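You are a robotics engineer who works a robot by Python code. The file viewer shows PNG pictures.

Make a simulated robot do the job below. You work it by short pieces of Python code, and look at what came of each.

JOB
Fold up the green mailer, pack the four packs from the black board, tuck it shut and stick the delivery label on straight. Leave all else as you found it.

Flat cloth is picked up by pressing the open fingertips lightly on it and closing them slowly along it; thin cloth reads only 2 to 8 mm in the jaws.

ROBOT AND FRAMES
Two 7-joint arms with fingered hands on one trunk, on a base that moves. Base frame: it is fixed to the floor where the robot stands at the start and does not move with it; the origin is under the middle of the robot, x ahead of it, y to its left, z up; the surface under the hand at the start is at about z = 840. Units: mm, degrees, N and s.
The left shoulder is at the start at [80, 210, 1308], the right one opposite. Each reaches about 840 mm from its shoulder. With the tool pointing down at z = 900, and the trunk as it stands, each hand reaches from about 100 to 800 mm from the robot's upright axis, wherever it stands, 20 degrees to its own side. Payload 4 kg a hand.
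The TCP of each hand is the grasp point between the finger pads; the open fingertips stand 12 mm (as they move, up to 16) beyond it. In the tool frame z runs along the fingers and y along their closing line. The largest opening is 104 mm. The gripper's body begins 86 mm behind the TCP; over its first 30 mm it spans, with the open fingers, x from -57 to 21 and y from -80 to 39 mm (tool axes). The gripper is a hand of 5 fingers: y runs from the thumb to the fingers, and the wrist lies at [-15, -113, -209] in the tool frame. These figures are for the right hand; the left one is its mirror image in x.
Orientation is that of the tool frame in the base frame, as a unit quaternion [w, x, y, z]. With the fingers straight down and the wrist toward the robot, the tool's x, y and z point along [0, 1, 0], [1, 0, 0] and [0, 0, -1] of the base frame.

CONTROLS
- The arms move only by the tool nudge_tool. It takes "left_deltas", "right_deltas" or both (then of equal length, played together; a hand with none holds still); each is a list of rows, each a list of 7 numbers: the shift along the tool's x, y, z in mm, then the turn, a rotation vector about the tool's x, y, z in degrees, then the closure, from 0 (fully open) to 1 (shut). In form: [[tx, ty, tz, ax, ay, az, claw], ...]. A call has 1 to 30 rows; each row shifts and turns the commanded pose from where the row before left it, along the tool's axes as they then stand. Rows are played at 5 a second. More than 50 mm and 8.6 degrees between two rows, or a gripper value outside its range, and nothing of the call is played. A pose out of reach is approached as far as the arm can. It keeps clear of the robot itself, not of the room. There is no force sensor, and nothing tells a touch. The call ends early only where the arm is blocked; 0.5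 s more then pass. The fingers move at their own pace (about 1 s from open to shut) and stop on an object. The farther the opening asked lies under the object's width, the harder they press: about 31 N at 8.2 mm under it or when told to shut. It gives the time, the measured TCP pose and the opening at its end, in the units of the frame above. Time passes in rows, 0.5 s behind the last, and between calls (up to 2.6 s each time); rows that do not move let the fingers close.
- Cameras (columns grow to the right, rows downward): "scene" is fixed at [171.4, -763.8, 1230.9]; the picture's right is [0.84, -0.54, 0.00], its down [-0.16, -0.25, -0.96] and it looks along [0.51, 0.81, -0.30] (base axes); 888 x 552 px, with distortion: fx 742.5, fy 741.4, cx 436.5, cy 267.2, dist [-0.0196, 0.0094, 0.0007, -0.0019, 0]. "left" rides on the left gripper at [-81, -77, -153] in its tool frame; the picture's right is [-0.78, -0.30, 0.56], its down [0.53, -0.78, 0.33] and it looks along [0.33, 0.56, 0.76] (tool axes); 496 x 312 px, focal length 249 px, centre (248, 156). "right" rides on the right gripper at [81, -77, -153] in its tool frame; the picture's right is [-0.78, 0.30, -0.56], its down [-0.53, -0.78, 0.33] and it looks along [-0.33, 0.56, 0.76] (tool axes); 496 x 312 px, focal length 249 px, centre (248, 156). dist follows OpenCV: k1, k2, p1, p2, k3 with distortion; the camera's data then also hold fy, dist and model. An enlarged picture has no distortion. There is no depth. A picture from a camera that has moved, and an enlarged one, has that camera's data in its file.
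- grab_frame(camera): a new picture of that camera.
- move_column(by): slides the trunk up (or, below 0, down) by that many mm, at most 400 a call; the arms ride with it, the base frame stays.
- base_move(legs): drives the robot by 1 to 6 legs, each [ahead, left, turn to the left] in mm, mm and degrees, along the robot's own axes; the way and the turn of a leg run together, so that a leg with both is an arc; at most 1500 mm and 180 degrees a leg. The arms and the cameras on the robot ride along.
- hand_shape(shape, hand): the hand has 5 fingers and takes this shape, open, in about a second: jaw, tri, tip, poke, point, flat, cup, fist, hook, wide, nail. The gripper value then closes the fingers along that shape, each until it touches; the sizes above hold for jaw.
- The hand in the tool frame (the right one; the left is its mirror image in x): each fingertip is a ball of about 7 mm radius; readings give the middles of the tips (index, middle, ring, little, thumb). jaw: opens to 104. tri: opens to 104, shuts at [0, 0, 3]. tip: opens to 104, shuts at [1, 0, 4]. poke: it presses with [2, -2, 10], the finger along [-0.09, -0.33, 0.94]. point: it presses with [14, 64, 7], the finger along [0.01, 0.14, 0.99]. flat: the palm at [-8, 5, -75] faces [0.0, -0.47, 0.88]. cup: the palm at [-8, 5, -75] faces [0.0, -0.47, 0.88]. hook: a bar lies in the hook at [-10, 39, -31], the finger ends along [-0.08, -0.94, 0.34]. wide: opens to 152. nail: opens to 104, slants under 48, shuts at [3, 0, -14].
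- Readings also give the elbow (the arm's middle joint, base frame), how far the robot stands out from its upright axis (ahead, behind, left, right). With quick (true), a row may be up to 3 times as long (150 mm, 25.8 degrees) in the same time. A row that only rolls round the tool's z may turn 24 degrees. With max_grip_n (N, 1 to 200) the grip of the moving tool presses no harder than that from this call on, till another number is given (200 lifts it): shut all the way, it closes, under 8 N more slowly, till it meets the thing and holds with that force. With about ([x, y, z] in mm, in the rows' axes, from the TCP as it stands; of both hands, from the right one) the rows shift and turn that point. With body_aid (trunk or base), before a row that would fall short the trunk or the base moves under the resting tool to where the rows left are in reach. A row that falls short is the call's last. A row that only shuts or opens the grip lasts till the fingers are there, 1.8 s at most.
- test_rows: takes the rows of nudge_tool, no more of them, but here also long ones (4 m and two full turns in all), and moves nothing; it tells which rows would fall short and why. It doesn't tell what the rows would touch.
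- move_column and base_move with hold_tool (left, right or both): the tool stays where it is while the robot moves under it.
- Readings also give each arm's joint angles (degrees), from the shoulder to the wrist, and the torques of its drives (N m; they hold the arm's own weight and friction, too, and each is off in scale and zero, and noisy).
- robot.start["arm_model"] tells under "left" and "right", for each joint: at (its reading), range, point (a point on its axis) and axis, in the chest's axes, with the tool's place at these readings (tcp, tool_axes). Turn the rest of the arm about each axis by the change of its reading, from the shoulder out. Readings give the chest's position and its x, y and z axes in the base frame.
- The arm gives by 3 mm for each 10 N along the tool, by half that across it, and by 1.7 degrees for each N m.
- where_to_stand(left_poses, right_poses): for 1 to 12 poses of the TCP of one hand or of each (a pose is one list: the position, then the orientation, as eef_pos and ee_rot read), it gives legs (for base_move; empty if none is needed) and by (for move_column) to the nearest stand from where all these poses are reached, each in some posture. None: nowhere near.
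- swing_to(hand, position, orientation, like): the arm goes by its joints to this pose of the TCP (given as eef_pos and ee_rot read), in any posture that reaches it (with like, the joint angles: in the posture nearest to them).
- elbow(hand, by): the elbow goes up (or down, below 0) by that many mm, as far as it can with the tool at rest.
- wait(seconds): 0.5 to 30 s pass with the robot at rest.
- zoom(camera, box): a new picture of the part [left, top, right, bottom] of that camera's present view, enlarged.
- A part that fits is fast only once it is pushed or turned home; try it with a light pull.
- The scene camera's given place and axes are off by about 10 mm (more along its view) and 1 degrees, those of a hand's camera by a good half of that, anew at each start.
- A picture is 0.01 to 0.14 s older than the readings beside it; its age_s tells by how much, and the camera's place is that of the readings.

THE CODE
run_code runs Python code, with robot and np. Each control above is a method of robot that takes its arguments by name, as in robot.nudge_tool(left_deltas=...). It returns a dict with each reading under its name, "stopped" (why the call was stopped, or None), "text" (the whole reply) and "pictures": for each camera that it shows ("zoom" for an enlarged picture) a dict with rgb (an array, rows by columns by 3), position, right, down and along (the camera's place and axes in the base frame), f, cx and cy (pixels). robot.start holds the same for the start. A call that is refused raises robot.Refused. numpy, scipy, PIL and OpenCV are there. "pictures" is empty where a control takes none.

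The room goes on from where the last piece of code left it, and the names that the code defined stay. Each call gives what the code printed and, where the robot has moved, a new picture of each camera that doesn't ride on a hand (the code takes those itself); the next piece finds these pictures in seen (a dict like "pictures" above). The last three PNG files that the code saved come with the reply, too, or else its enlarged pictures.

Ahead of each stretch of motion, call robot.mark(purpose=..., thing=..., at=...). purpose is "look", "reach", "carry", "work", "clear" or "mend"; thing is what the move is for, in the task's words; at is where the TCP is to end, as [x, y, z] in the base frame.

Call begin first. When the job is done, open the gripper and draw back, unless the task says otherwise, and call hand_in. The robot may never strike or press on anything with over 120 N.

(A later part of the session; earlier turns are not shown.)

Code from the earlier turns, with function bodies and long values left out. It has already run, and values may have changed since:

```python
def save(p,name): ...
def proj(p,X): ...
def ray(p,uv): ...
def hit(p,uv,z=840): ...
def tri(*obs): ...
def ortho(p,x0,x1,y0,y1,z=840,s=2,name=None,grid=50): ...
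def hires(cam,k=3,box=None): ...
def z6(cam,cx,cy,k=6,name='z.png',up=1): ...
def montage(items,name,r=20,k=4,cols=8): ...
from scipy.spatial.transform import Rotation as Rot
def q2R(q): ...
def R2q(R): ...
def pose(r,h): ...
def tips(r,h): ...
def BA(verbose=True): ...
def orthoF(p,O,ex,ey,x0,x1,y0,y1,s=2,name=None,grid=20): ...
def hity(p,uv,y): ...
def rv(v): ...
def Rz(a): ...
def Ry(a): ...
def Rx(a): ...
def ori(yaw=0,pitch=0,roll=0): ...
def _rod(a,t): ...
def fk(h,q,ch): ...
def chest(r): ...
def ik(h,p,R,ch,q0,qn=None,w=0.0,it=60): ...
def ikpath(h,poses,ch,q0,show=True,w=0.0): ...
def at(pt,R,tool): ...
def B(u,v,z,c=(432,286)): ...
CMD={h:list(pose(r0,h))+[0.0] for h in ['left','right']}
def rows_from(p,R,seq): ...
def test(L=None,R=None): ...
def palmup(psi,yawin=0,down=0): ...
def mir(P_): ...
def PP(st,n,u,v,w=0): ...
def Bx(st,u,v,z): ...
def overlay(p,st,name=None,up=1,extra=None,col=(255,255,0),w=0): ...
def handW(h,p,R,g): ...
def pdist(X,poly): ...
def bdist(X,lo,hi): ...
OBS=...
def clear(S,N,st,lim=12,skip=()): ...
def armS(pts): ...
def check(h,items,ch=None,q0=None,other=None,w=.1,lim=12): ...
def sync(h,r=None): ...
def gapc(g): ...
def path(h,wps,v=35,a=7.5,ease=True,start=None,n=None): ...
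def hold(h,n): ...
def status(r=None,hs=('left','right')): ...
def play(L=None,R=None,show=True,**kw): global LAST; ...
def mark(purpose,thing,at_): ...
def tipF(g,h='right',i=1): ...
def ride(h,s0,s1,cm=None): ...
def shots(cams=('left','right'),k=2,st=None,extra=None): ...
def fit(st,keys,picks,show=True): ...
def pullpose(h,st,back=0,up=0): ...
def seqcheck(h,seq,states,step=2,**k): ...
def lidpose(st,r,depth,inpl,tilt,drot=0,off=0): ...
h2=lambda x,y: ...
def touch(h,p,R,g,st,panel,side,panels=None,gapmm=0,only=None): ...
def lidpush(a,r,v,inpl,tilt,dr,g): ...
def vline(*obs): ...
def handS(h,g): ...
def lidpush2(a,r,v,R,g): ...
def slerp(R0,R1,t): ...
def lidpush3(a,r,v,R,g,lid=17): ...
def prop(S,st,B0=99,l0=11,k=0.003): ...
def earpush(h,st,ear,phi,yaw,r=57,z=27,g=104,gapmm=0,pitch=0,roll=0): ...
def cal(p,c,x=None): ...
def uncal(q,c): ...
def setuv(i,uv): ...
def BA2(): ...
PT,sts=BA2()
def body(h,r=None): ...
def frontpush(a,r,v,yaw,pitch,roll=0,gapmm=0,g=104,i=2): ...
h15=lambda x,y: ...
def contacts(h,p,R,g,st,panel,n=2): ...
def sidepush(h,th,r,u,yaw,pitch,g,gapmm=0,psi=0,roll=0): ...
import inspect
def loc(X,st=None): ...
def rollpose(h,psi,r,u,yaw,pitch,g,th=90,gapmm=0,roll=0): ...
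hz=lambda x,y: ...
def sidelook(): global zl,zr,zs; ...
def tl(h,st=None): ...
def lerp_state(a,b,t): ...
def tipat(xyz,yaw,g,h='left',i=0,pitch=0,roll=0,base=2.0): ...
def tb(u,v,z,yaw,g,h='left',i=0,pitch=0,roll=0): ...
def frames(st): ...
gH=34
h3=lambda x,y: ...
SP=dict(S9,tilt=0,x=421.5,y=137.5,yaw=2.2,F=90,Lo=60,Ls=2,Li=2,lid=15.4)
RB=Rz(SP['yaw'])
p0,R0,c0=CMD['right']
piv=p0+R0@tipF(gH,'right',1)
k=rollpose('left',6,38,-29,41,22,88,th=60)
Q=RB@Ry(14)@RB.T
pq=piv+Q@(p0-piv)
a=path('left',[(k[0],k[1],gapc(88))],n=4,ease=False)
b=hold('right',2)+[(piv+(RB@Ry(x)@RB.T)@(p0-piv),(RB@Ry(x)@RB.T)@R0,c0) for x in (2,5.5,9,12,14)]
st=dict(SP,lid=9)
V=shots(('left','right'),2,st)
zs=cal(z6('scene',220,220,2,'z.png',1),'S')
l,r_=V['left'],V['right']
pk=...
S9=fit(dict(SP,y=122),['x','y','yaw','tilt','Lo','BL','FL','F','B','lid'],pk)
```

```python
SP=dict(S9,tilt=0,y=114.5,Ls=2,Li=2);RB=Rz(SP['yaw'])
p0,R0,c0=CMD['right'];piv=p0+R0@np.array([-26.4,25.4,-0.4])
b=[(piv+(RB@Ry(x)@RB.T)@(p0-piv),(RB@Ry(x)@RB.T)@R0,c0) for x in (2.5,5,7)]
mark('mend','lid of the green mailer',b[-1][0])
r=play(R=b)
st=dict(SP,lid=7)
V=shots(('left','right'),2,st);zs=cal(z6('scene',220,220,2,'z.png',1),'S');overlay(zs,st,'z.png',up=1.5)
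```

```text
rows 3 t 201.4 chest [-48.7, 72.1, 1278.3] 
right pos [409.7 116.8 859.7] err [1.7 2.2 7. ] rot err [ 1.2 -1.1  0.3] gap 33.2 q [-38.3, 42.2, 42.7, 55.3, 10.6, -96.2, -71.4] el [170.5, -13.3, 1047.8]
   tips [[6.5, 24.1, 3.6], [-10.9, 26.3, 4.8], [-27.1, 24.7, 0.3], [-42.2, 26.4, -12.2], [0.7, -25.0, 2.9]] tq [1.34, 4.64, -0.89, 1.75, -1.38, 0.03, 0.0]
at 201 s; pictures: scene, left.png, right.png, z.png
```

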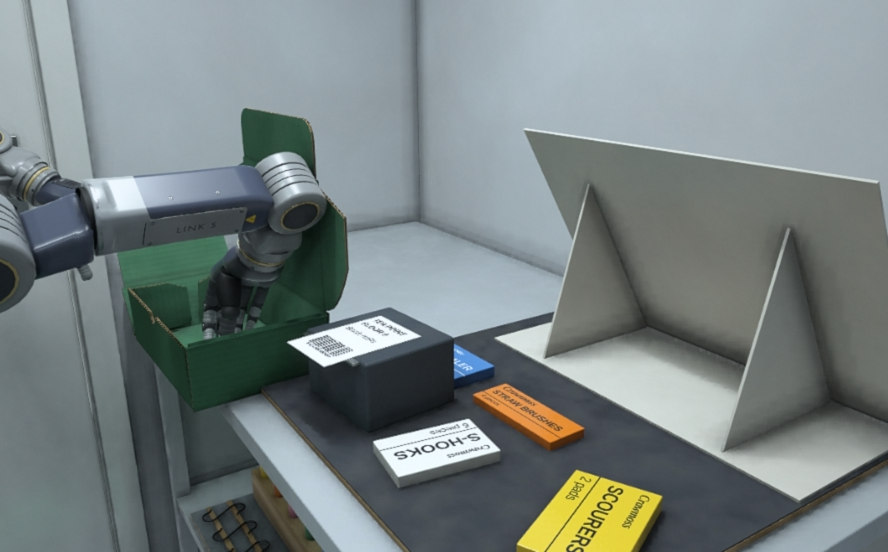

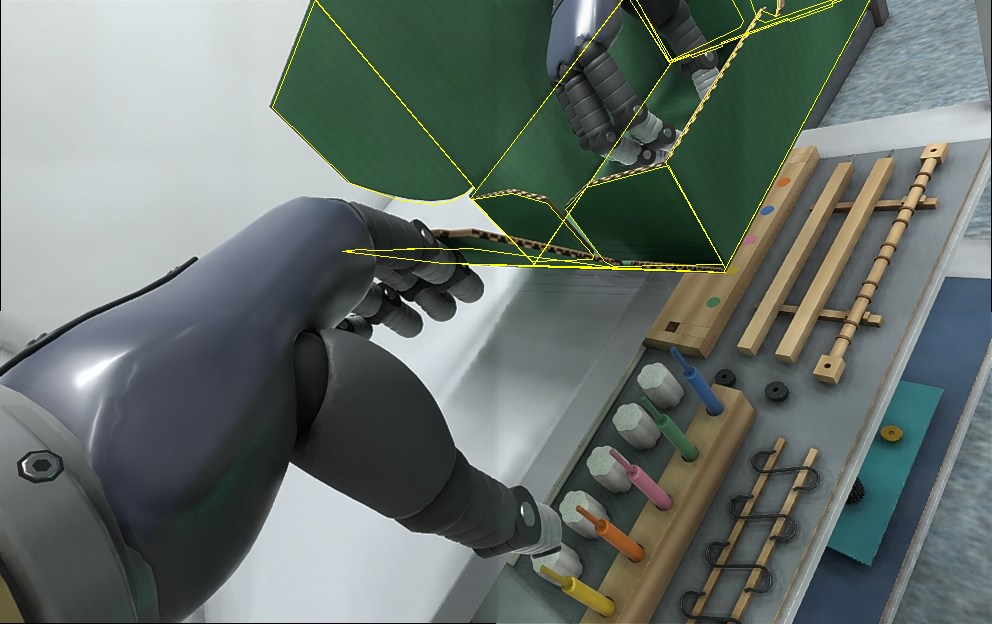

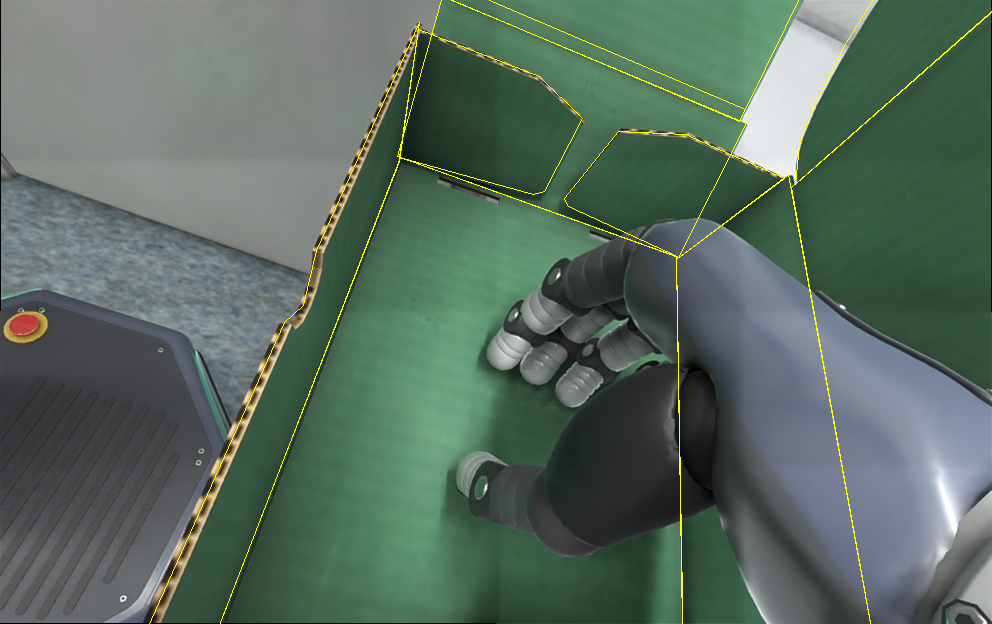

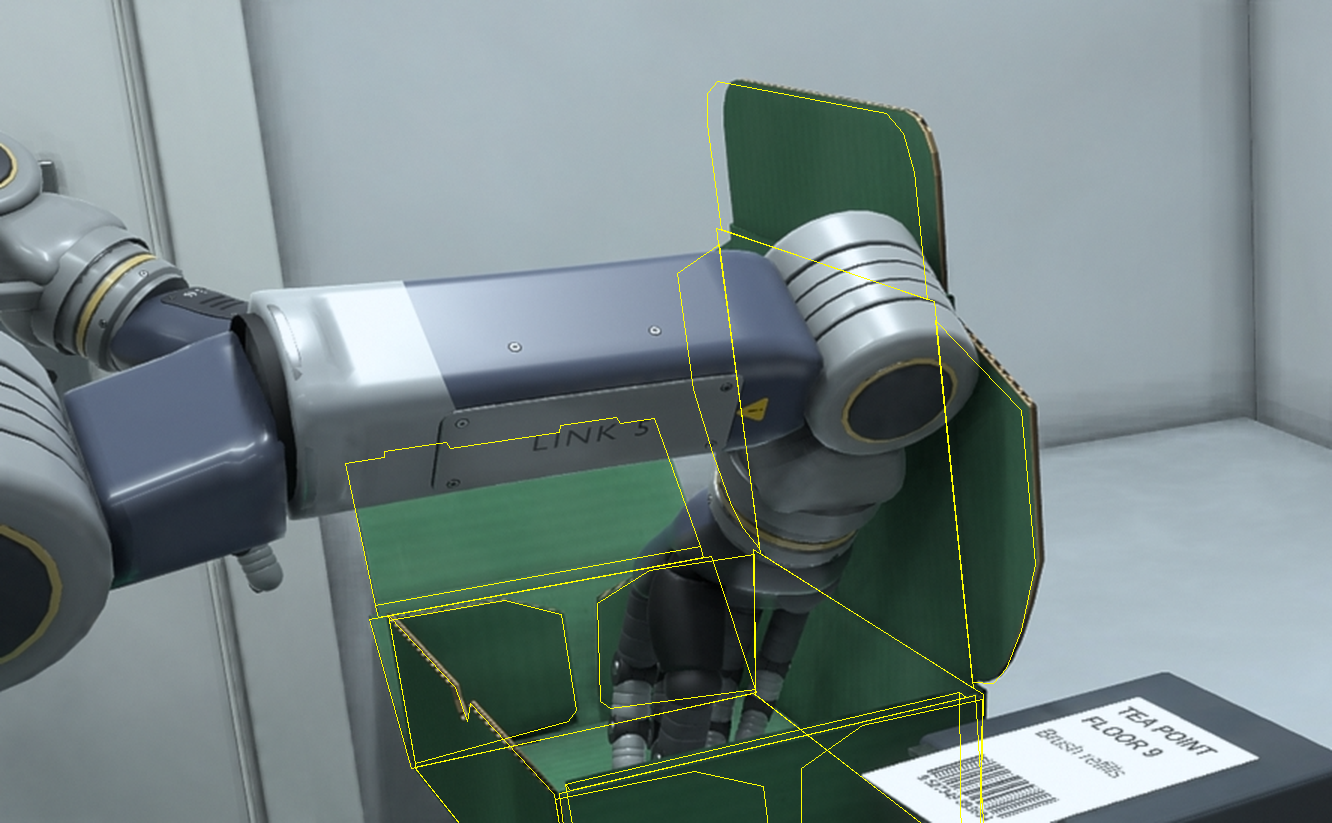

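```python
SP['lid']=5
H=[rollpose('left',10,41,-25,42,22,88,th=64),rollpose('left',10,44,-16,48,22,86,th=77),rollpose('left',22,47,-6,63,21,80,th=86),rollpose('left',45,50,2,79,23,73,th=89)]
o=check('left',[(f"S{k[3]['Lo']}",*k) for k in H],w=.01,other=body('right'),lim=12)
a=path('left',[(k[0],k[1],gapc(k[2])) for k in H[:3]],v=20)
mark('work','left side wall of the green mailer',H[2][0])
r=play(L=a)
st=H[2][3]
V=shots(('left','right'),2,st)
```

```text
S64      [ -1  -3  44 108  60 -91 -72]  el [ -2 268 980] wr [ 209  456 1083] ['Li:idx 0'] other idx_tip-idx 132
S77      [ 18   2  20 108  58 -96 -70]  el [ 23 272 978] wr [ 237  445 1099] ['Li:idx_tip -0'] other idx_tip-idx 112
S86      [  20   12   12  100   58 -104  -73]  el [ 74 293 981] wr [ 300  441 1112] ['Li:idx_tip 0'] other idx_tip-idx 85
S89      [  17   21    9   86   60 -110  -81]  el [117 306 992] wr [ 368  432 1099] ['Li:idx_tip 0'] other mid_tip-idx 54
rows 8 t 203.5 chest [-47.2, 71.3, 1279.9] 
left pos [374.1 276.8 957.3] err [-1.3  0.7 -0.4] rot err [ 0.1  0.2 -0. ] gap 79.5 q [-90.2, -32.8, 99.4, 100.5, 84.2, -75.5, -62.9] el [7.9, 443.0, 1024.0]
   tips [[-5.9, 49.4, 2.1], [11.0, 47.0, 4.7], [28.2, 47.4, -0.1], [42.9, 49.6, -15.3], [-0.2, -48.1, 3.7]] tq [-1.61, -6.26, 2.36, 5.97, 1.31, 0.5, 0.02]
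at 204 s; pictures: scene, left.png, right.png
```

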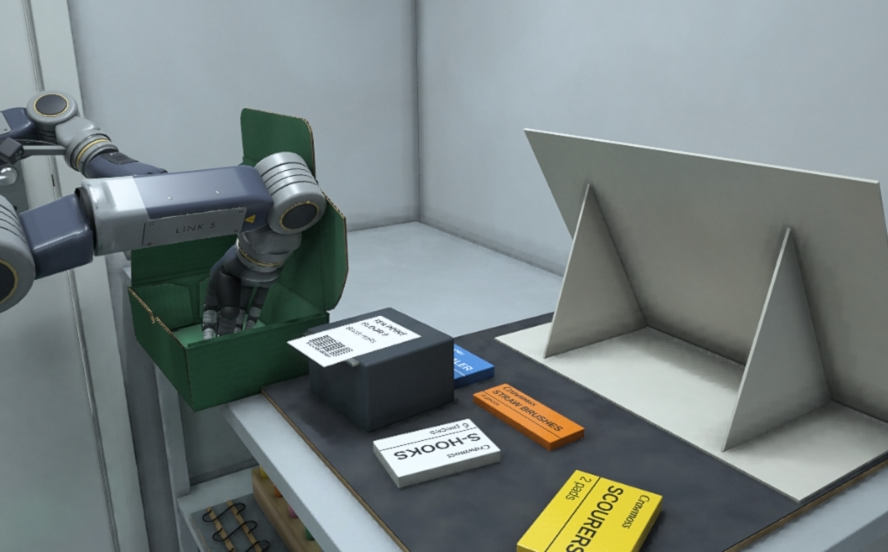

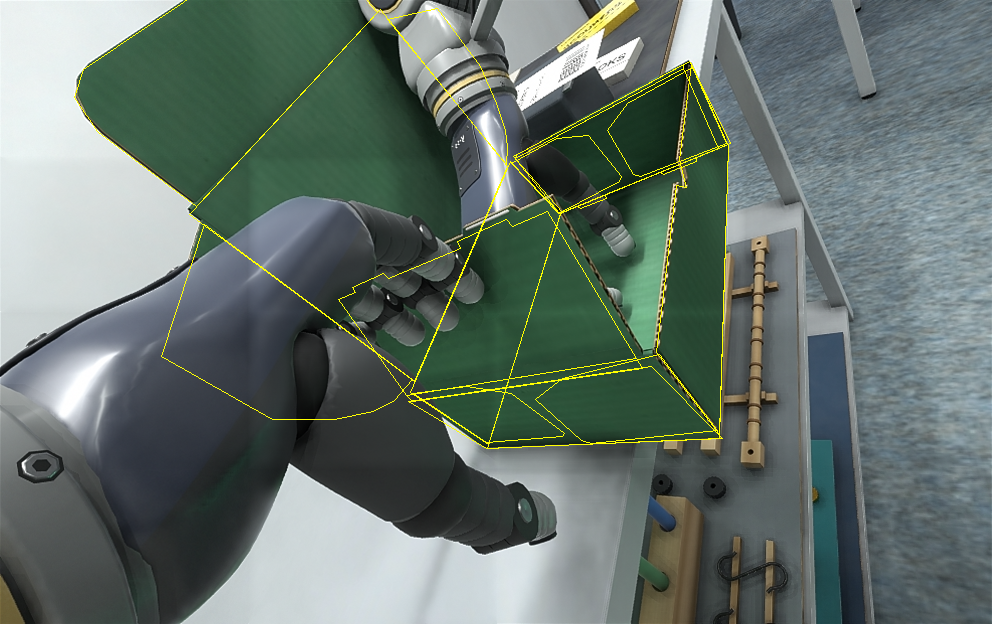

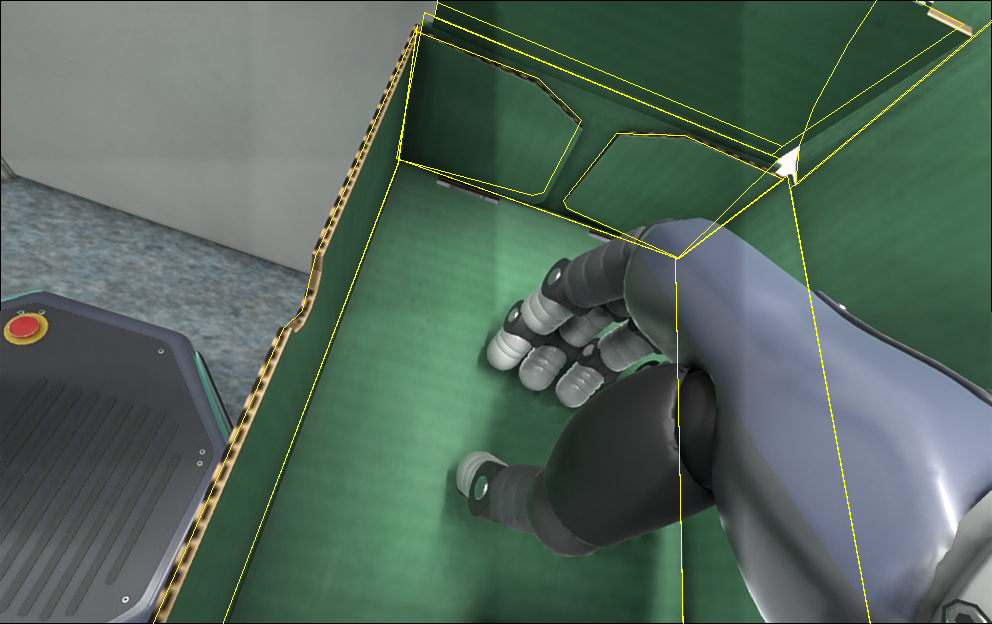

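```python
RH=RB@ori(80,0,-2);pH=at(Bx(SP,4,-16,1.5+7.6),RH,tipF(gH,'right',1))
p0,R0,c0=CMD['right']
Rmid=Rot.from_matrix([R0,RH]).mean().as_matrix()
pm=at(Bx(SP,4,6,1.5+7.9),Rmid,tipF(gH,'right',1))
b=path('right',[(pm+[0,0,-3.5],Rmid,c0,9),(pH+[0,0,-3.5],RH,c0,9)],a=4.5,ease=False)+[(pH+[0,0,-7],RH,c0)]
a=path('left',[(H[3][0],H[3][1],gapc(H[3][2]))],n=len(b),ease=True)
print(len(b));o=seqcheck('right',b,dict(H[3][3],lid=14),step=2,w=.01,lim=8,other=handW('left',*H[3][:3]))
mark('work','left side wall of the green mailer',H[3][0])
r=play(L=a,R=b)
st=dict(H[3][3],lid=14)
V=shots(('left','right'),2,st)
```

```text
6
0        [-24  34  11  59  30 -91 -63]  el [ 169  -74 1022] wr [ 459   -3 1058] ['base:mid_tip -4', 'lid:fore -26', 'WR:fore -26', 'T:fore -23', 'table:mid_tip -1'] other idx-mid_tip 63
2        [-18  28   1  69  34 -86 -63]  el [ 146 -102 1006] wr [ 429  -19 1063] ['base:mid_tip -2', 'lid:fore 7', 'WR:fore 5', 'table:mid_tip 1'] other idx-idx_tip 73
4        [-13  22  -3  77  34 -82 -67]  el [ 120 -119  994] wr [ 401  -37 1060] ['base:idx_tip -3', 'table:idx_tip -0'] other idx-idx_tip 90
5        [-12  21  -4  77  35 -81 -67]  el [ 120 -122  994] wr [ 401  -37 1057] ['base:idx_tip -7', 'table:idx_tip -4'] other idx-idx_tip 91
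rows 6 t 205.2 chest [-47.4, 71.8, 1280.0] 
left pos [395.2 247.5 950.9] err [-1.1  0.1 -0.2] rot err [-0.3 -0.2  0.2] gap 75.9 q [-106.3, -47.2, 96.2, 86.6, 104.2, -71.1, -76.0] el [74.6, 494.8, 1073.2]
   tips [[-6.4, 46.1, 2.2], [10.9, 43.9, 3.9], [26.7, 45.6, 0.1], [42.8, 46.0, -13.8], [-0.1, -44.2, 3.4]] tq [-1.21, -8.49, 3.95, 5.23, 0.97, 0.32, 0.09]
right pos [409.1  81.7 854.7] err [0.2 5.3 7.5] rot err [ 0.8 -0.1 -0.1] gap 35.1 q [-47.3, 27.1, 46.4, 78.4, 17.5, -88.5, -79.2] el [101.7, -40.3, 1006.3]
   tips [[6.6, 26.6, 4.0], [-11.8, 23.6, 4.2], [-26.5, 24.1, 0.4], [-42.2, 26.4, -12.2], [0.3, -23.6, 1.7]] tq [3.15, 2.45, 0.15, 1.3, -1.93, 0.03, -0.37]
at 205 s; pictures: scene, left.png, right.png
```

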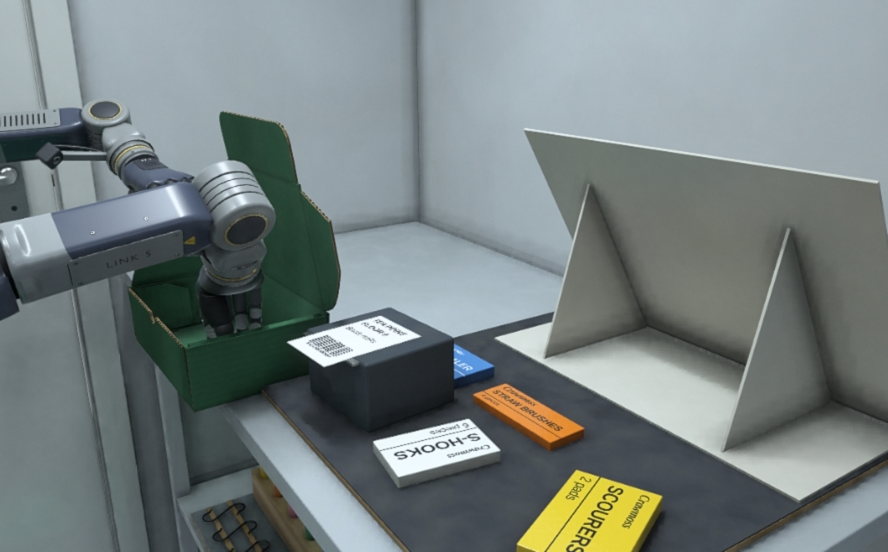

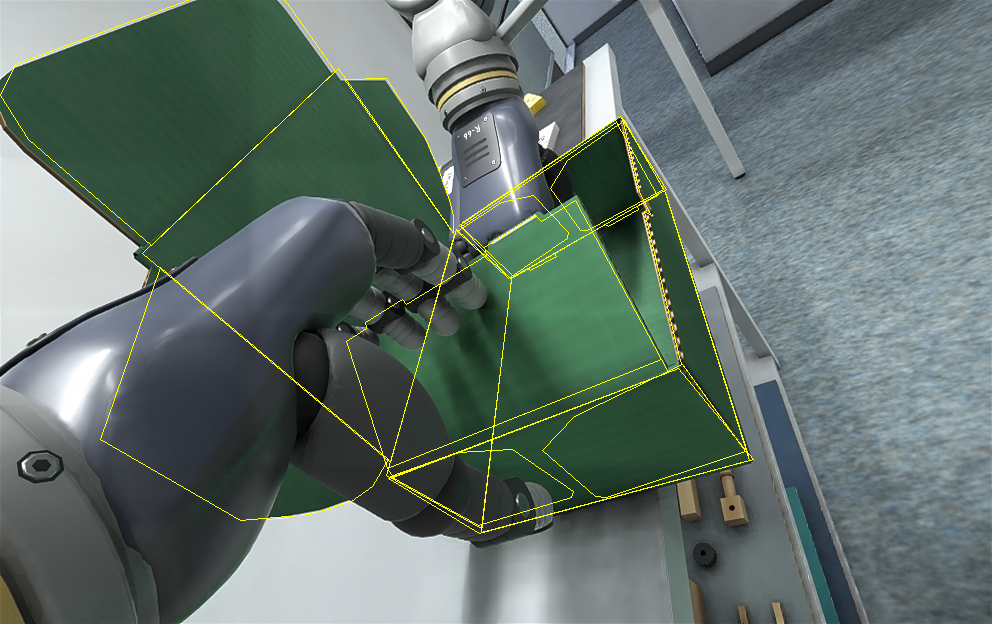

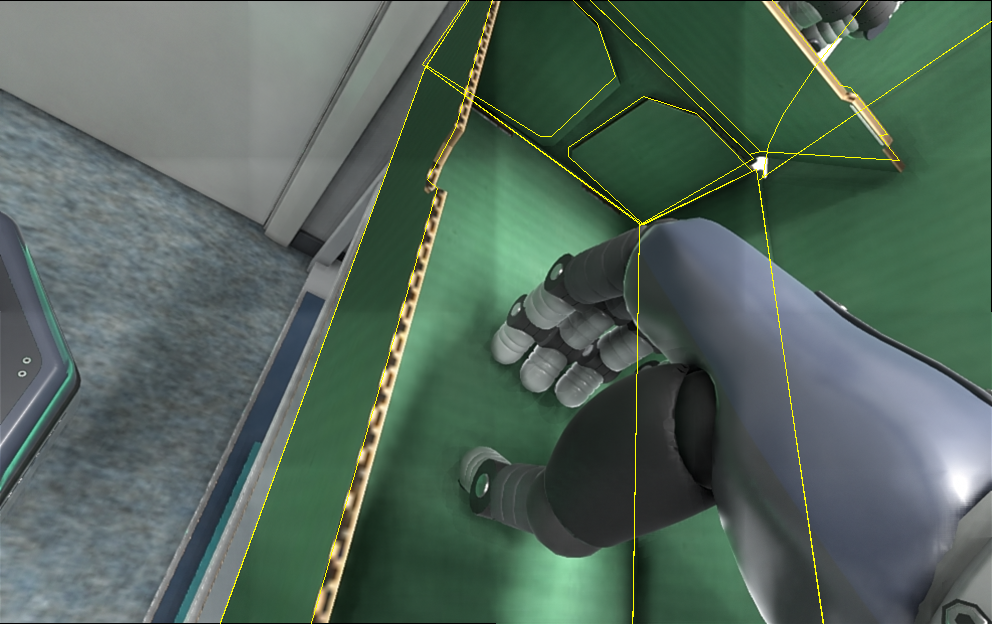

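```python
mark('clear','left elbow, away from the door handle',CMD['left'][0])
r=robot.elbow(hand='left',by=-75);LAST=r;print(r['stopped'],r['text'][:200]);status(r,['left','right'])
```

```text
None clock: 206.0
left_eef_pos: [395.8, 246.7, 952.8]
left_ee_rot: [0.202, 0.972, 0.116, 0.025]
left_finger_gap: 75.3
left_shape: jaw
left_fingertips: [[-5.5, 44.3, 3.5], [10.9, 43.9, 3.9], [26.7, 45.6, 0.
left pos [395.8 246.7 952.8] err [-0.5 -0.7  1.7] rot err [-0.5 -0.2  0.3] gap 75.3 q [-106.3, -47.1, 96.3, 86.7, 104.2, -71.2, -76.0] el [74.6, 495.8, 1071.7]
   tips [[-5.5, 44.3, 3.5], [10.9, 43.9, 3.9], [26.7, 45.6, 0.1], [42.8, 46.0, -13.8], [0.8, -45.1, 2.9]] tq [-1.08, -8.81, 3.19, 4.83, 0.67, 0.11, 0.03]
right pos [409.2  78.7 854.5] err [0.3 2.3 7.3] rot err [ 0.  -0.1 -0.4] gap 34.1 q [-47.3, 27.2, 46.2, 78.4, 16.8, -88.6, -78.9] el [105.7, -39.7, 1003.6]
   tips [[5.9, 20.3, 3.1], [-11.1, 23.3, 3.1], [-26.5, 24.1, 0.4], [-42.2, 26.4, -12.2], [1.4, -20.9, 1.6]] tq [1.82, 2.7, -0.08, 1.1, -0.96, 0.13, -0.31]
at 206 s; pictures: scene
```

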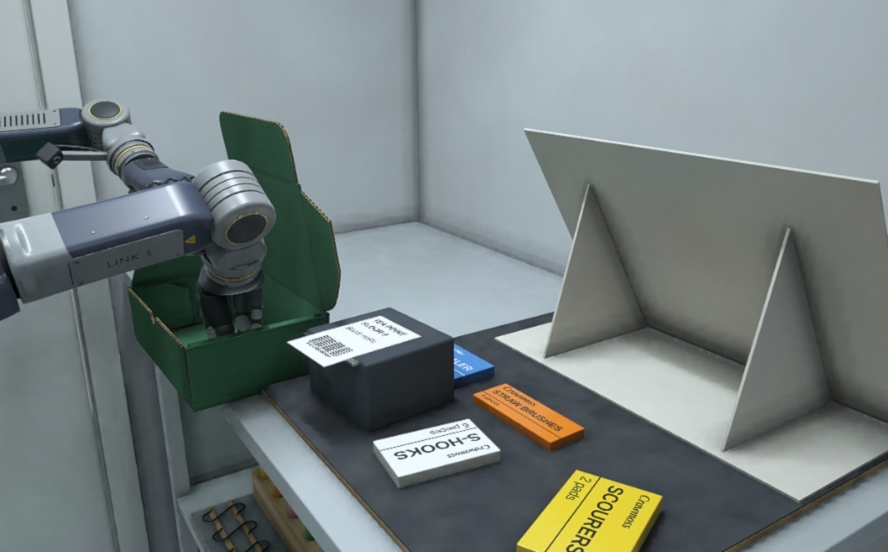

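```python
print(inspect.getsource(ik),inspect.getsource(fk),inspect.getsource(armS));print(OBS)
H2=[rollpose('left',68,50,3,83,23,66),rollpose('left',90,50,3,86,22,58),rollpose('left',112,50,3,88,15,52),rollpose('left',135,50,3,89,6,44),rollpose('left',160,50,3,90,1,27),rollpose('left',176,50,3,90,0,13)]
o=check('left',[(f"S{k[3]['Ls']*2}",*k) for k in [H[3]]+H2],w=0.0001,lim=14)
print(robot.start['arm_model']['left']['axis'],robot.start['arm_model']['left']['at'])
```

```text
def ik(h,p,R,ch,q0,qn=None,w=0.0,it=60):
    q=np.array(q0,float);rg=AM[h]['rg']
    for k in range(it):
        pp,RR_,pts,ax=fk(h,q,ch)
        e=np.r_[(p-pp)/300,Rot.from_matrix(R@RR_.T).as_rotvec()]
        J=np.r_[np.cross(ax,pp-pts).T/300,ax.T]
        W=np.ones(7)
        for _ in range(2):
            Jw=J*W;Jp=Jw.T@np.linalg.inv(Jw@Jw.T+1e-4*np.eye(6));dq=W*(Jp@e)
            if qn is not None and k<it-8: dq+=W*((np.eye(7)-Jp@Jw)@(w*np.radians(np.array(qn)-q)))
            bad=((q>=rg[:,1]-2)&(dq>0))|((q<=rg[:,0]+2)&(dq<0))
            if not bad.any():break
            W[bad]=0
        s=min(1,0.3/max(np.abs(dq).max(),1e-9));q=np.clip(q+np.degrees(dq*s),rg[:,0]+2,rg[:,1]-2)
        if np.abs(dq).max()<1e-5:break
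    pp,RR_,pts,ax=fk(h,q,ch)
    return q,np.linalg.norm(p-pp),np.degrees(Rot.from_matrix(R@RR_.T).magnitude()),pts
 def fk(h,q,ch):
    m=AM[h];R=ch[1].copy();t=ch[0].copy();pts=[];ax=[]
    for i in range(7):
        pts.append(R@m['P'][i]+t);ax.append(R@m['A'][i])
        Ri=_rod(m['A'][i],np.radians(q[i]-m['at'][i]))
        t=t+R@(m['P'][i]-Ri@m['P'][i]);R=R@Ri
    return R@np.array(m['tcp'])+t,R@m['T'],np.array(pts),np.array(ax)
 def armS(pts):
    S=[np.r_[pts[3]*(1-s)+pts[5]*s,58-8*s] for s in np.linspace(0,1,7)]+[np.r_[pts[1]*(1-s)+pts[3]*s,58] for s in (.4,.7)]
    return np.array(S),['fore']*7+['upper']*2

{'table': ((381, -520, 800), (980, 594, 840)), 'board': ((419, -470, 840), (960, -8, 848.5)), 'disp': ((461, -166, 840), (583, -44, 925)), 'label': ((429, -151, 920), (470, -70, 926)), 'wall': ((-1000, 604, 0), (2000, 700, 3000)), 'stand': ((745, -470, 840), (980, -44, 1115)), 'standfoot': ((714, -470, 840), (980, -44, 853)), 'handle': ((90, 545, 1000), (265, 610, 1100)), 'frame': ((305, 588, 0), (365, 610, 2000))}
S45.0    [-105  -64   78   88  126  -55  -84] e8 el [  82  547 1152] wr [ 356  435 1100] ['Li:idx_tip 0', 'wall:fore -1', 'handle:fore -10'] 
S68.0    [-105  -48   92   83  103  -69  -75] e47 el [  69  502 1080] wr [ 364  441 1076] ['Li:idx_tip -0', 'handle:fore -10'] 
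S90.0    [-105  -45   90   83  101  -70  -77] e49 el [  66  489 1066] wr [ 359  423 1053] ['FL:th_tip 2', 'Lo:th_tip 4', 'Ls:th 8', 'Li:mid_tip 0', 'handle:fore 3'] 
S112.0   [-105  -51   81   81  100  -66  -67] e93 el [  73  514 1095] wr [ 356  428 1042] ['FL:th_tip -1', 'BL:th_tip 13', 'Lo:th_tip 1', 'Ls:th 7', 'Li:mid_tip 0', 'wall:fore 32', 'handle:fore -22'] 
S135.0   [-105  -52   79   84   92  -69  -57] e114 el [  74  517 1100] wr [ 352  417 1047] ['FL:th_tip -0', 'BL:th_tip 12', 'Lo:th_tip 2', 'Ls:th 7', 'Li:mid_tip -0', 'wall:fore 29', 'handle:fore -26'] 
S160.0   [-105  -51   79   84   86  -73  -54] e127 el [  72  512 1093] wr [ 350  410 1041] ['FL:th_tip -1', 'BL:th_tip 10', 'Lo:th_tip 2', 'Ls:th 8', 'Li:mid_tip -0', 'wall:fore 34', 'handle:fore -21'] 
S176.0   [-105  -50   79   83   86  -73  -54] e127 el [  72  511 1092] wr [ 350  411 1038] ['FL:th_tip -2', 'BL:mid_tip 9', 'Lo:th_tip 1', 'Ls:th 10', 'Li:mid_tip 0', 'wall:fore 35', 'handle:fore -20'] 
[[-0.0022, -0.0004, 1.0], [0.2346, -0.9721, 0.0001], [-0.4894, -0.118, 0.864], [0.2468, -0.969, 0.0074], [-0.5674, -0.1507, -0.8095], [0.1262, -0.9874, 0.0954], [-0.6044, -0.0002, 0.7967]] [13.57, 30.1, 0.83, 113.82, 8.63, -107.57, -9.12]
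at 206 s; pictures: none, as the robot has not moved
```

```python
ch0=chest(LAST);print(ch0,LAST['robot x, y, heading'])
def chest_at(dx,dy,dth,ch=None):
    ch=ch or ch0;return (ch[0]+[dx,dy,0],Rz(dth)@ch[1])
for leg in [(0,0,-15),(10,-15,-15),(20,-20,-18),(0,-30,-20)]:
    print('leg',leg)
    for h in ('left','right'):
        q=np.array(LAST[h+'_joint angles']);out=[]
        for t in np.linspace(.1,1,10):
            q,e,ea,pts=ik(h,CMD[h][0],CMD[h][1],chest_at(*(t*np.array(leg))),q)
            if round(t,1) in(.3,.6,1.):out.append((pts[3].round(0).tolist(),round(e,1)))
        print(' ',h,q.round(0),out)
        if h=='left':
            c=chest_at(*leg)
            for k in H2[1::2]:
                q,e,ea,pts=ik(h,k[0],k[1],c,q);print('     psi',k[3]['Ls']*2,q.round(0),round(e,1),pts[3].round(0))
```

```text
(array([ -47.2,   70.9, 1279.9]), array([[ 1.0e+00,  4.0e-04,  6.0e-04],
       [-4.0e-04,  1.0e+00,  1.5e-03],
       [-6.0e-04, -1.5e-03,  1.0e+00]])) [-49.0, 70.3, -0.0]
leg (0, 0, -15)
  left [-77. -45.  91.  93. 103. -77. -78.] [([74.0, 489.0, 1072.0], np.float64(0.0)), ([73.0, 480.0, 1069.0], np.float64(0.0)), ([71.0, 466.0, 1068.0], np.float64(0.0))]
     psi 90.0 [-87. -44.  91.  87. 102. -76. -83.] 0.0 [ 104.  461. 1063.]
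     psi 135.0 [-94. -50.  87.  90.  91. -72. -73.] 0.0 [ 138.  477. 1087.]
     psi 176.0 [-96. -51.  84.  89.  86. -71. -72.] 0.0 [ 147.  480. 1093.]
  right [-51.  37.  39.  61.  14. -83. -82.] [([104.0, -40.0, 1013.0], np.float64(0.0)), ([103.0, -41.0, 1021.0], np.float64(0.0)), ([102.0, -43.0, 1032.0], np.float64(0.0))]
leg (10, -15, -15)
  left [-74. -45.  91.  93. 104. -79. -80.] [([73.0, 485.0, 1072.0], np.float64(0.0)), ([71.0, 472.0, 1070.0], np.float64(0.0)), ([69.0, 451.0, 1069.0], np.float64(0.0))]
     psi 90.0 [-83. -44.  90.  87. 103. -78. -85.] 0.0 [ 102.  447. 1064.]
     psi 135.0 [-90. -50.  86.  91.  91. -73. -75.] 0.0 [ 133.  464. 1086.]
     psi 176.0 [-92. -51.  84.  90.  86. -72. -74.] 0.0 [ 141.  468. 1092.]
  right [-54.  36.  39.  63.  14. -82. -80.] [([104.0, -45.0, 1013.0], np.float64(0.0)), ([103.0, -49.0, 1019.0], np.float64(0.0)), ([103.0, -55.0, 1029.0], np.float64(0.0))]
leg (20, -20, -18)
  left [-66. -45.  89.  95. 104. -82. -82.] [([73.0, 481.0, 1071.0], np.float64(0.0)), ([71.0, 464.0, 1069.0], np.float64(0.0)), ([69.0, 436.0, 1069.0], np.float64(0.0))]
     psi 90.0 [-74. -44.  88.  90. 102. -81. -86.] 0.0 [ 100.  435. 1063.]
     psi 135.0 [-81. -49.  84.  94.  90. -75. -77.] 0.0 [ 129.  453. 1083.]
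     psi 176.0 [-83. -50.  82.  93.  85. -74. -75.] 0.0 [ 137.  457. 1089.]
  right [-57.  36.  38.  62.  14. -82. -79.] [([104.0, -47.0, 1013.0], np.float64(0.0)), ([103.0, -53.0, 1020.0], np.float64(0.0)), ([103.0, -60.0, 1030.0], np.float64(0.0))]
leg (0, -30, -20)
  left [-68. -47.  93.  91. 106. -83. -83.] [([72.0, 479.0, 1072.0], np.float64(0.0)), ([70.0, 458.0, 1071.0], np.float64(0.0)), ([69.0, 428.0, 1073.0], np.float64(0.0))]
     psi 90.0 [-76. -45.  91.  86. 104. -82. -88.] 0.0 [  99.  424. 1068.]
     psi 135.0 [-82. -50.  86.  90.  92. -76. -79.] 0.0 [ 125.  441. 1088.]
     psi 176.0 [-83. -51.  84.  89.  87. -75. -78.] 0.0 [ 132.  444. 1093.]
  right [-55.  42.  37.  52.  12. -78. -80.] [([104.0, -47.0, 1017.0], np.float64(0.0)), ([103.0, -55.0, 1029.0], np.float64(0.0)), ([102.0, -65.0, 1047.0], np.float64(0.0))]
at 206 s; pictures: none, as the robot has not moved
```

```python
mark('mend','stand for the left side wall of the green mailer',CMD['left'][0])
r=robot.base_move(legs=[[20,-20,-18]],hold_tool='both');LAST=r;print(r['stopped'],r['text'][:200],r['robot x, y, heading']);status(r,['left','right'])
V=shots(('left','right'),2,st)
```

```text
None clock: 209.8
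left_eef_pos: [394.8, 249.4, 950.6]
left_ee_rot: [0.199, 0.973, 0.116, 0.026]
left_finger_gap: 75.1
left_shape: jaw
left_fingertips: [[-5.8, 43.5, 3.4], [10.9, 43.9, 3.9], [26.7, 45.6, 0. [-29.8, 48.4, -18.0]
left pos [394.8 249.4 950.6] err [-1.5  2.  -0.5] rot err [-0.1 -0.3  0.3] gap 75.1 q [-66.3, -45.8, 89.5, 94.8, 105.0, -81.5, -81.8] el [68.0, 434.3, 1072.3]
   tips [[-5.8, 43.5, 3.4], [10.9, 43.9, 3.9], [26.7, 45.6, 0.1], [42.8, 46.0, -13.8], [0.8, -45.1, 2.9]] tq [-1.54, -7.73, 2.98, 4.72, 1.16, 0.21, 0.09]
right pos [409.   81.8 855.9] err [0.1 5.4 8.7] rot err [ 0.1  0.2 -0. ] gap 34.3 q [-56.8, 37.4, 37.5, 61.8, 14.1, -82.2, -78.0] el [104.4, -58.9, 1031.7]
   tips [[6.5, 24.2, 4.4], [-11.1, 23.3, 3.1], [-26.5, 24.1, 0.4], [-42.2, 26.4, -12.2], [-0.7, -27.9, 2.7]] tq [1.81, 4.7, -0.55, 1.11, -1.13, 0.54, -0.36]
at 210 s; pictures: scene, left.png, right.png
```

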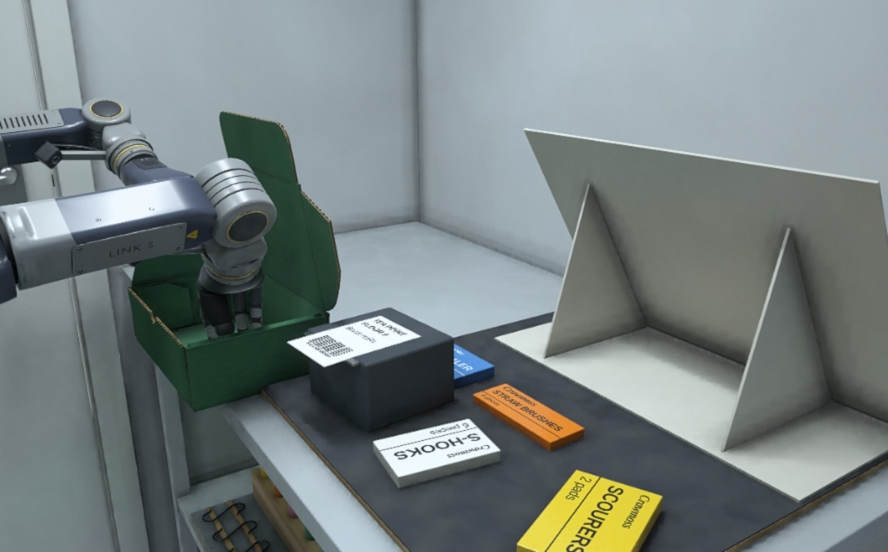

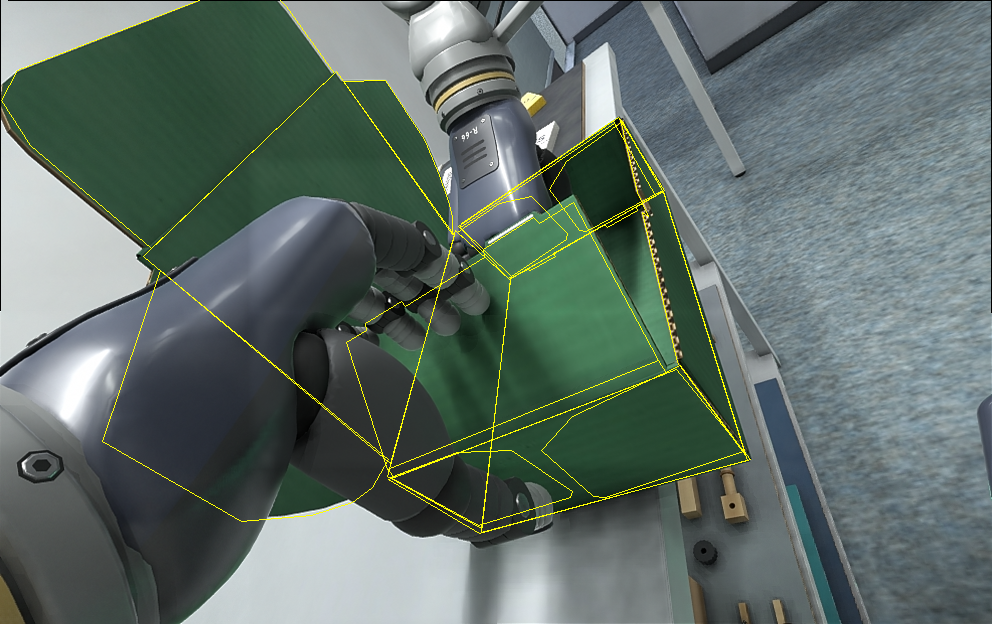

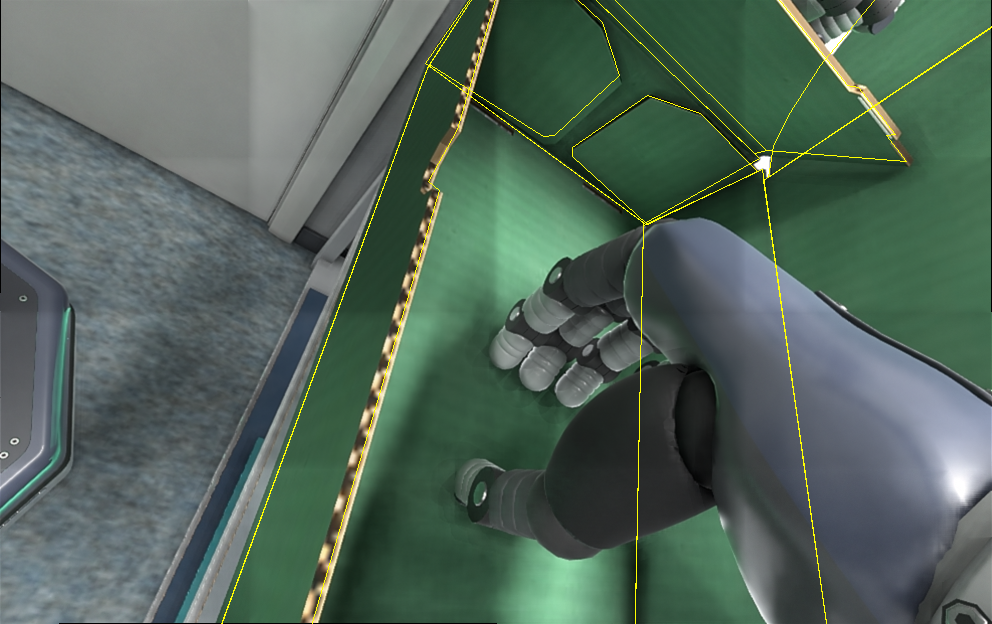

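```python
CMD['left'][0]=CMD['left'][0]+[-0.5,2,0];CMD['right'][0]=CMD['right'][0]+[0,2.5,1]
SP['lid']=14
H2=[rollpose('left',68,50,3,83,23,66),rollpose('left',90,50,3,86,22,58),rollpose('left',112,50,3,88,15,52),rollpose('left',135,50,3,89,6,44),rollpose('left',156,50,3,90,1,30)]
a=path('left',[(k[0],k[1],gapc(k[2])) for k in H2[:4]],v=16)
t=robot.test_rows(left_deltas=rows_from(CMD['left'][0],CMD['left'][1],a));print(t['text'][:100])
o=check('left',[(f"S{k[3]['Ls']*2}",*k) for k in H2],w=0.0001,lim=3,other=body('right'))
if 'every row' in t['text']:
    mark('work','left side wall of the green mailer',H2[3][0])
    r=play(L=a)
    V=shots(('left','right'),2,H2[3][3])
```

```text
every row is in reach
left fingertips at the last pose, as now bent (base frame): [[402.0, 173.0, 89
S68.0    [-73 -45  90  91 104 -81 -84]  el [  87  435 1065] wr [ 386  413 1084] ['Li:idx_tip -0'] other idx_tip-idx 62
S90.0    [-76 -44  90  89 102 -81 -86]  el [ 100  433 1062] wr [ 399  401 1070] ['FL:th_tip 2', 'Li:mid_tip 0'] other idx_tip-idx 49
S112.0   [-80 -45  88  90  97 -79 -83]  el [ 113  439 1068] wr [ 408  379 1076] ['FL:th_tip -1', 'Lo:th_tip 1', 'Li:mid_tip 0'] other idx_tip-idx 43
S135.0   [-83 -47  86  92  89 -77 -77]  el [ 127  446 1077] wr [ 413  354 1086] ['FL:th_tip -0', 'Lo:th_tip 2', 'Li:mid_tip -0'] other idx-idx 45
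S156.0   [-85 -48  85  93  85 -76 -75]  el [ 135  449 1081] wr [ 416  343 1085] ['FL:th_tip -1', 'Lo:th_tip 2', 'Li:mid_tip 0'] other idx-idx 46
rows 8 t 211.9 chest [-31.1, 51.4, 1278.3] 
left pos [405.6 222.6 893.9] err [-0.1  3.5  4.4] rot err [ 0.5 -0.5  0.6] gap 37.9 q [-81.7, -49.2, 84.9, 94.3, 89.6, -75.5, -76.2] el [125.5, 452.1, 1083.1]
   tips [[-6.2, 22.2, 2.9], [11.0, 24.7, 2.8], [26.7, 24.0, 0.2], [42.3, 27.2, -12.0], [-1.2, -21.7, 1.2]] tq [-3.84, -4.75, 0.73, 4.77, 1.15, 0.79, 0.02]
at 212 s; pictures: scene, left.png, right.png
```

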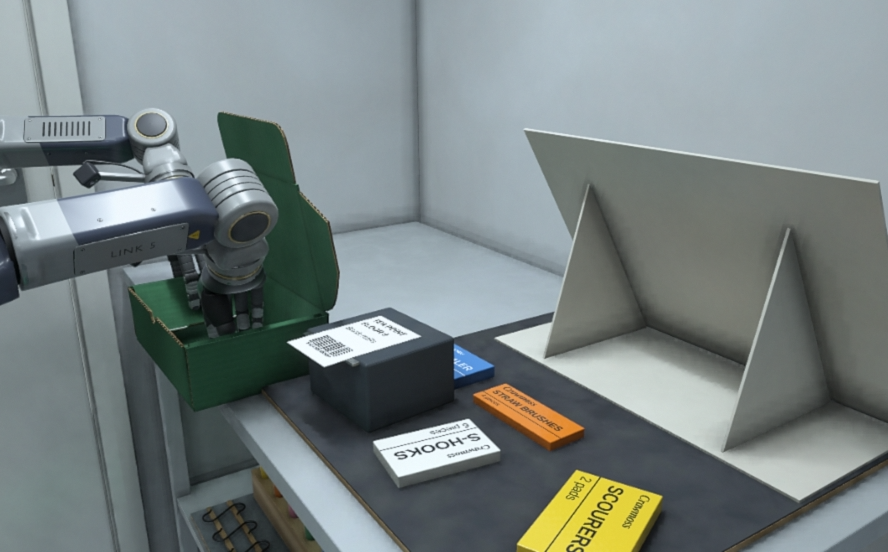

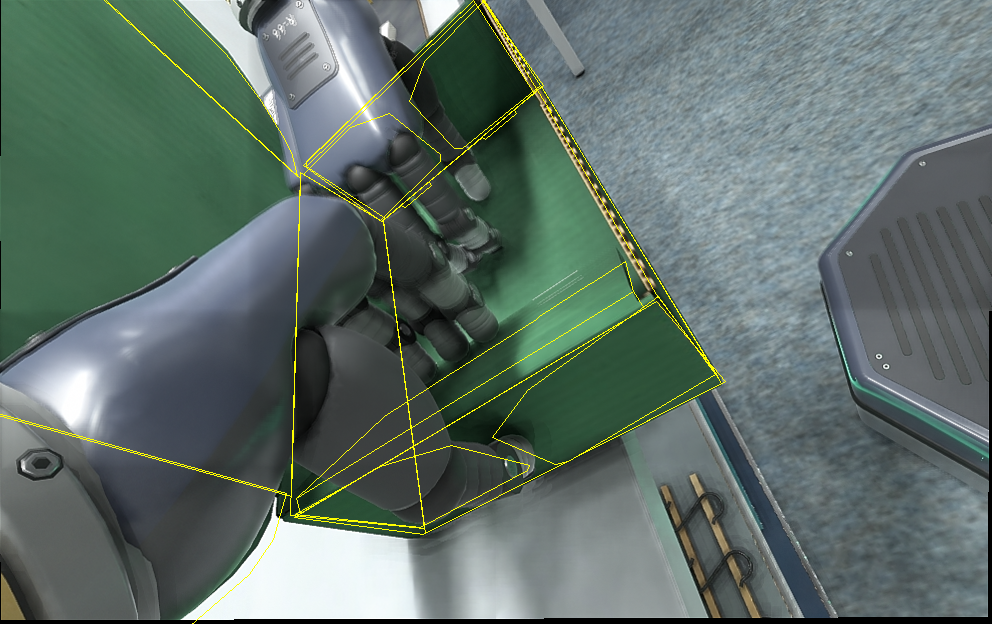

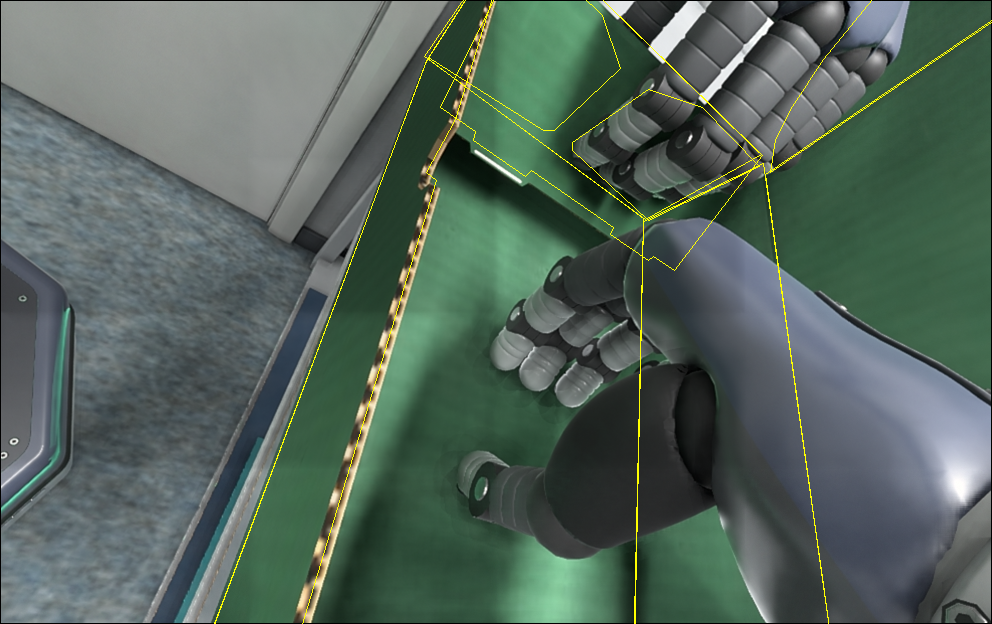

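```python
r=robot.wait(seconds=0.5);LAST=r;status(r,['left','right']);tl('left')
zr=cal(z6('right',300,60,2.6,'z2.png',3),'R')
zl=cal(z6('left',300,160,3,'z3.png',3),'L')
zs=cal(z6('scene',180,300,6,'z.png',1.5),'S')
```

```text
left pos [407.1 217.3 891.1] err [ 1.4 -1.8  1.6] rot err [-0.1 -0.5  0.2] gap 43.8 q [-81.7, -48.6, 84.6, 94.0, 89.7, -75.2, -76.7] el [125.7, 450.6, 1080.9]
   tips [[-6.0, 29.0, 3.8], [10.5, 28.2, 3.7], [26.7, 24.0, 0.2], [42.3, 27.2, -12.0], [0.0, -29.5, 2.6]] tq [-0.54, -7.69, 3.07, 4.01, 0.72, 0.03, 0.04]
right pos [410.9  81.2 854.9] err [2.  2.3 6.7] rot err [ 0.1  0.2 -0. ] gap 35.3 q [-56.9, 37.3, 37.4, 62.1, 14.1, -82.4, -77.9] el [104.7, -58.6, 1031.0]
   tips [[6.2, 23.9, 3.4], [-11.1, 23.3, 3.1], [-26.5, 24.1, 0.4], [-42.2, 26.4, -12.2], [-0.1, -25.3, 2.5]] tq [0.66, 11.6, -1.46, 5.46, 0.81, 0.09, -0.02]
left [[-12.5, 73.8, 48.8], [4.0, 75.0, 49.0], [20.1, 79.9, 52.2], [35.6, 78.3, 64.8], [-7.7, 132.2, 43.9]]
at 213 s; pictures: scene, z2.png, z3.png, z.png
```

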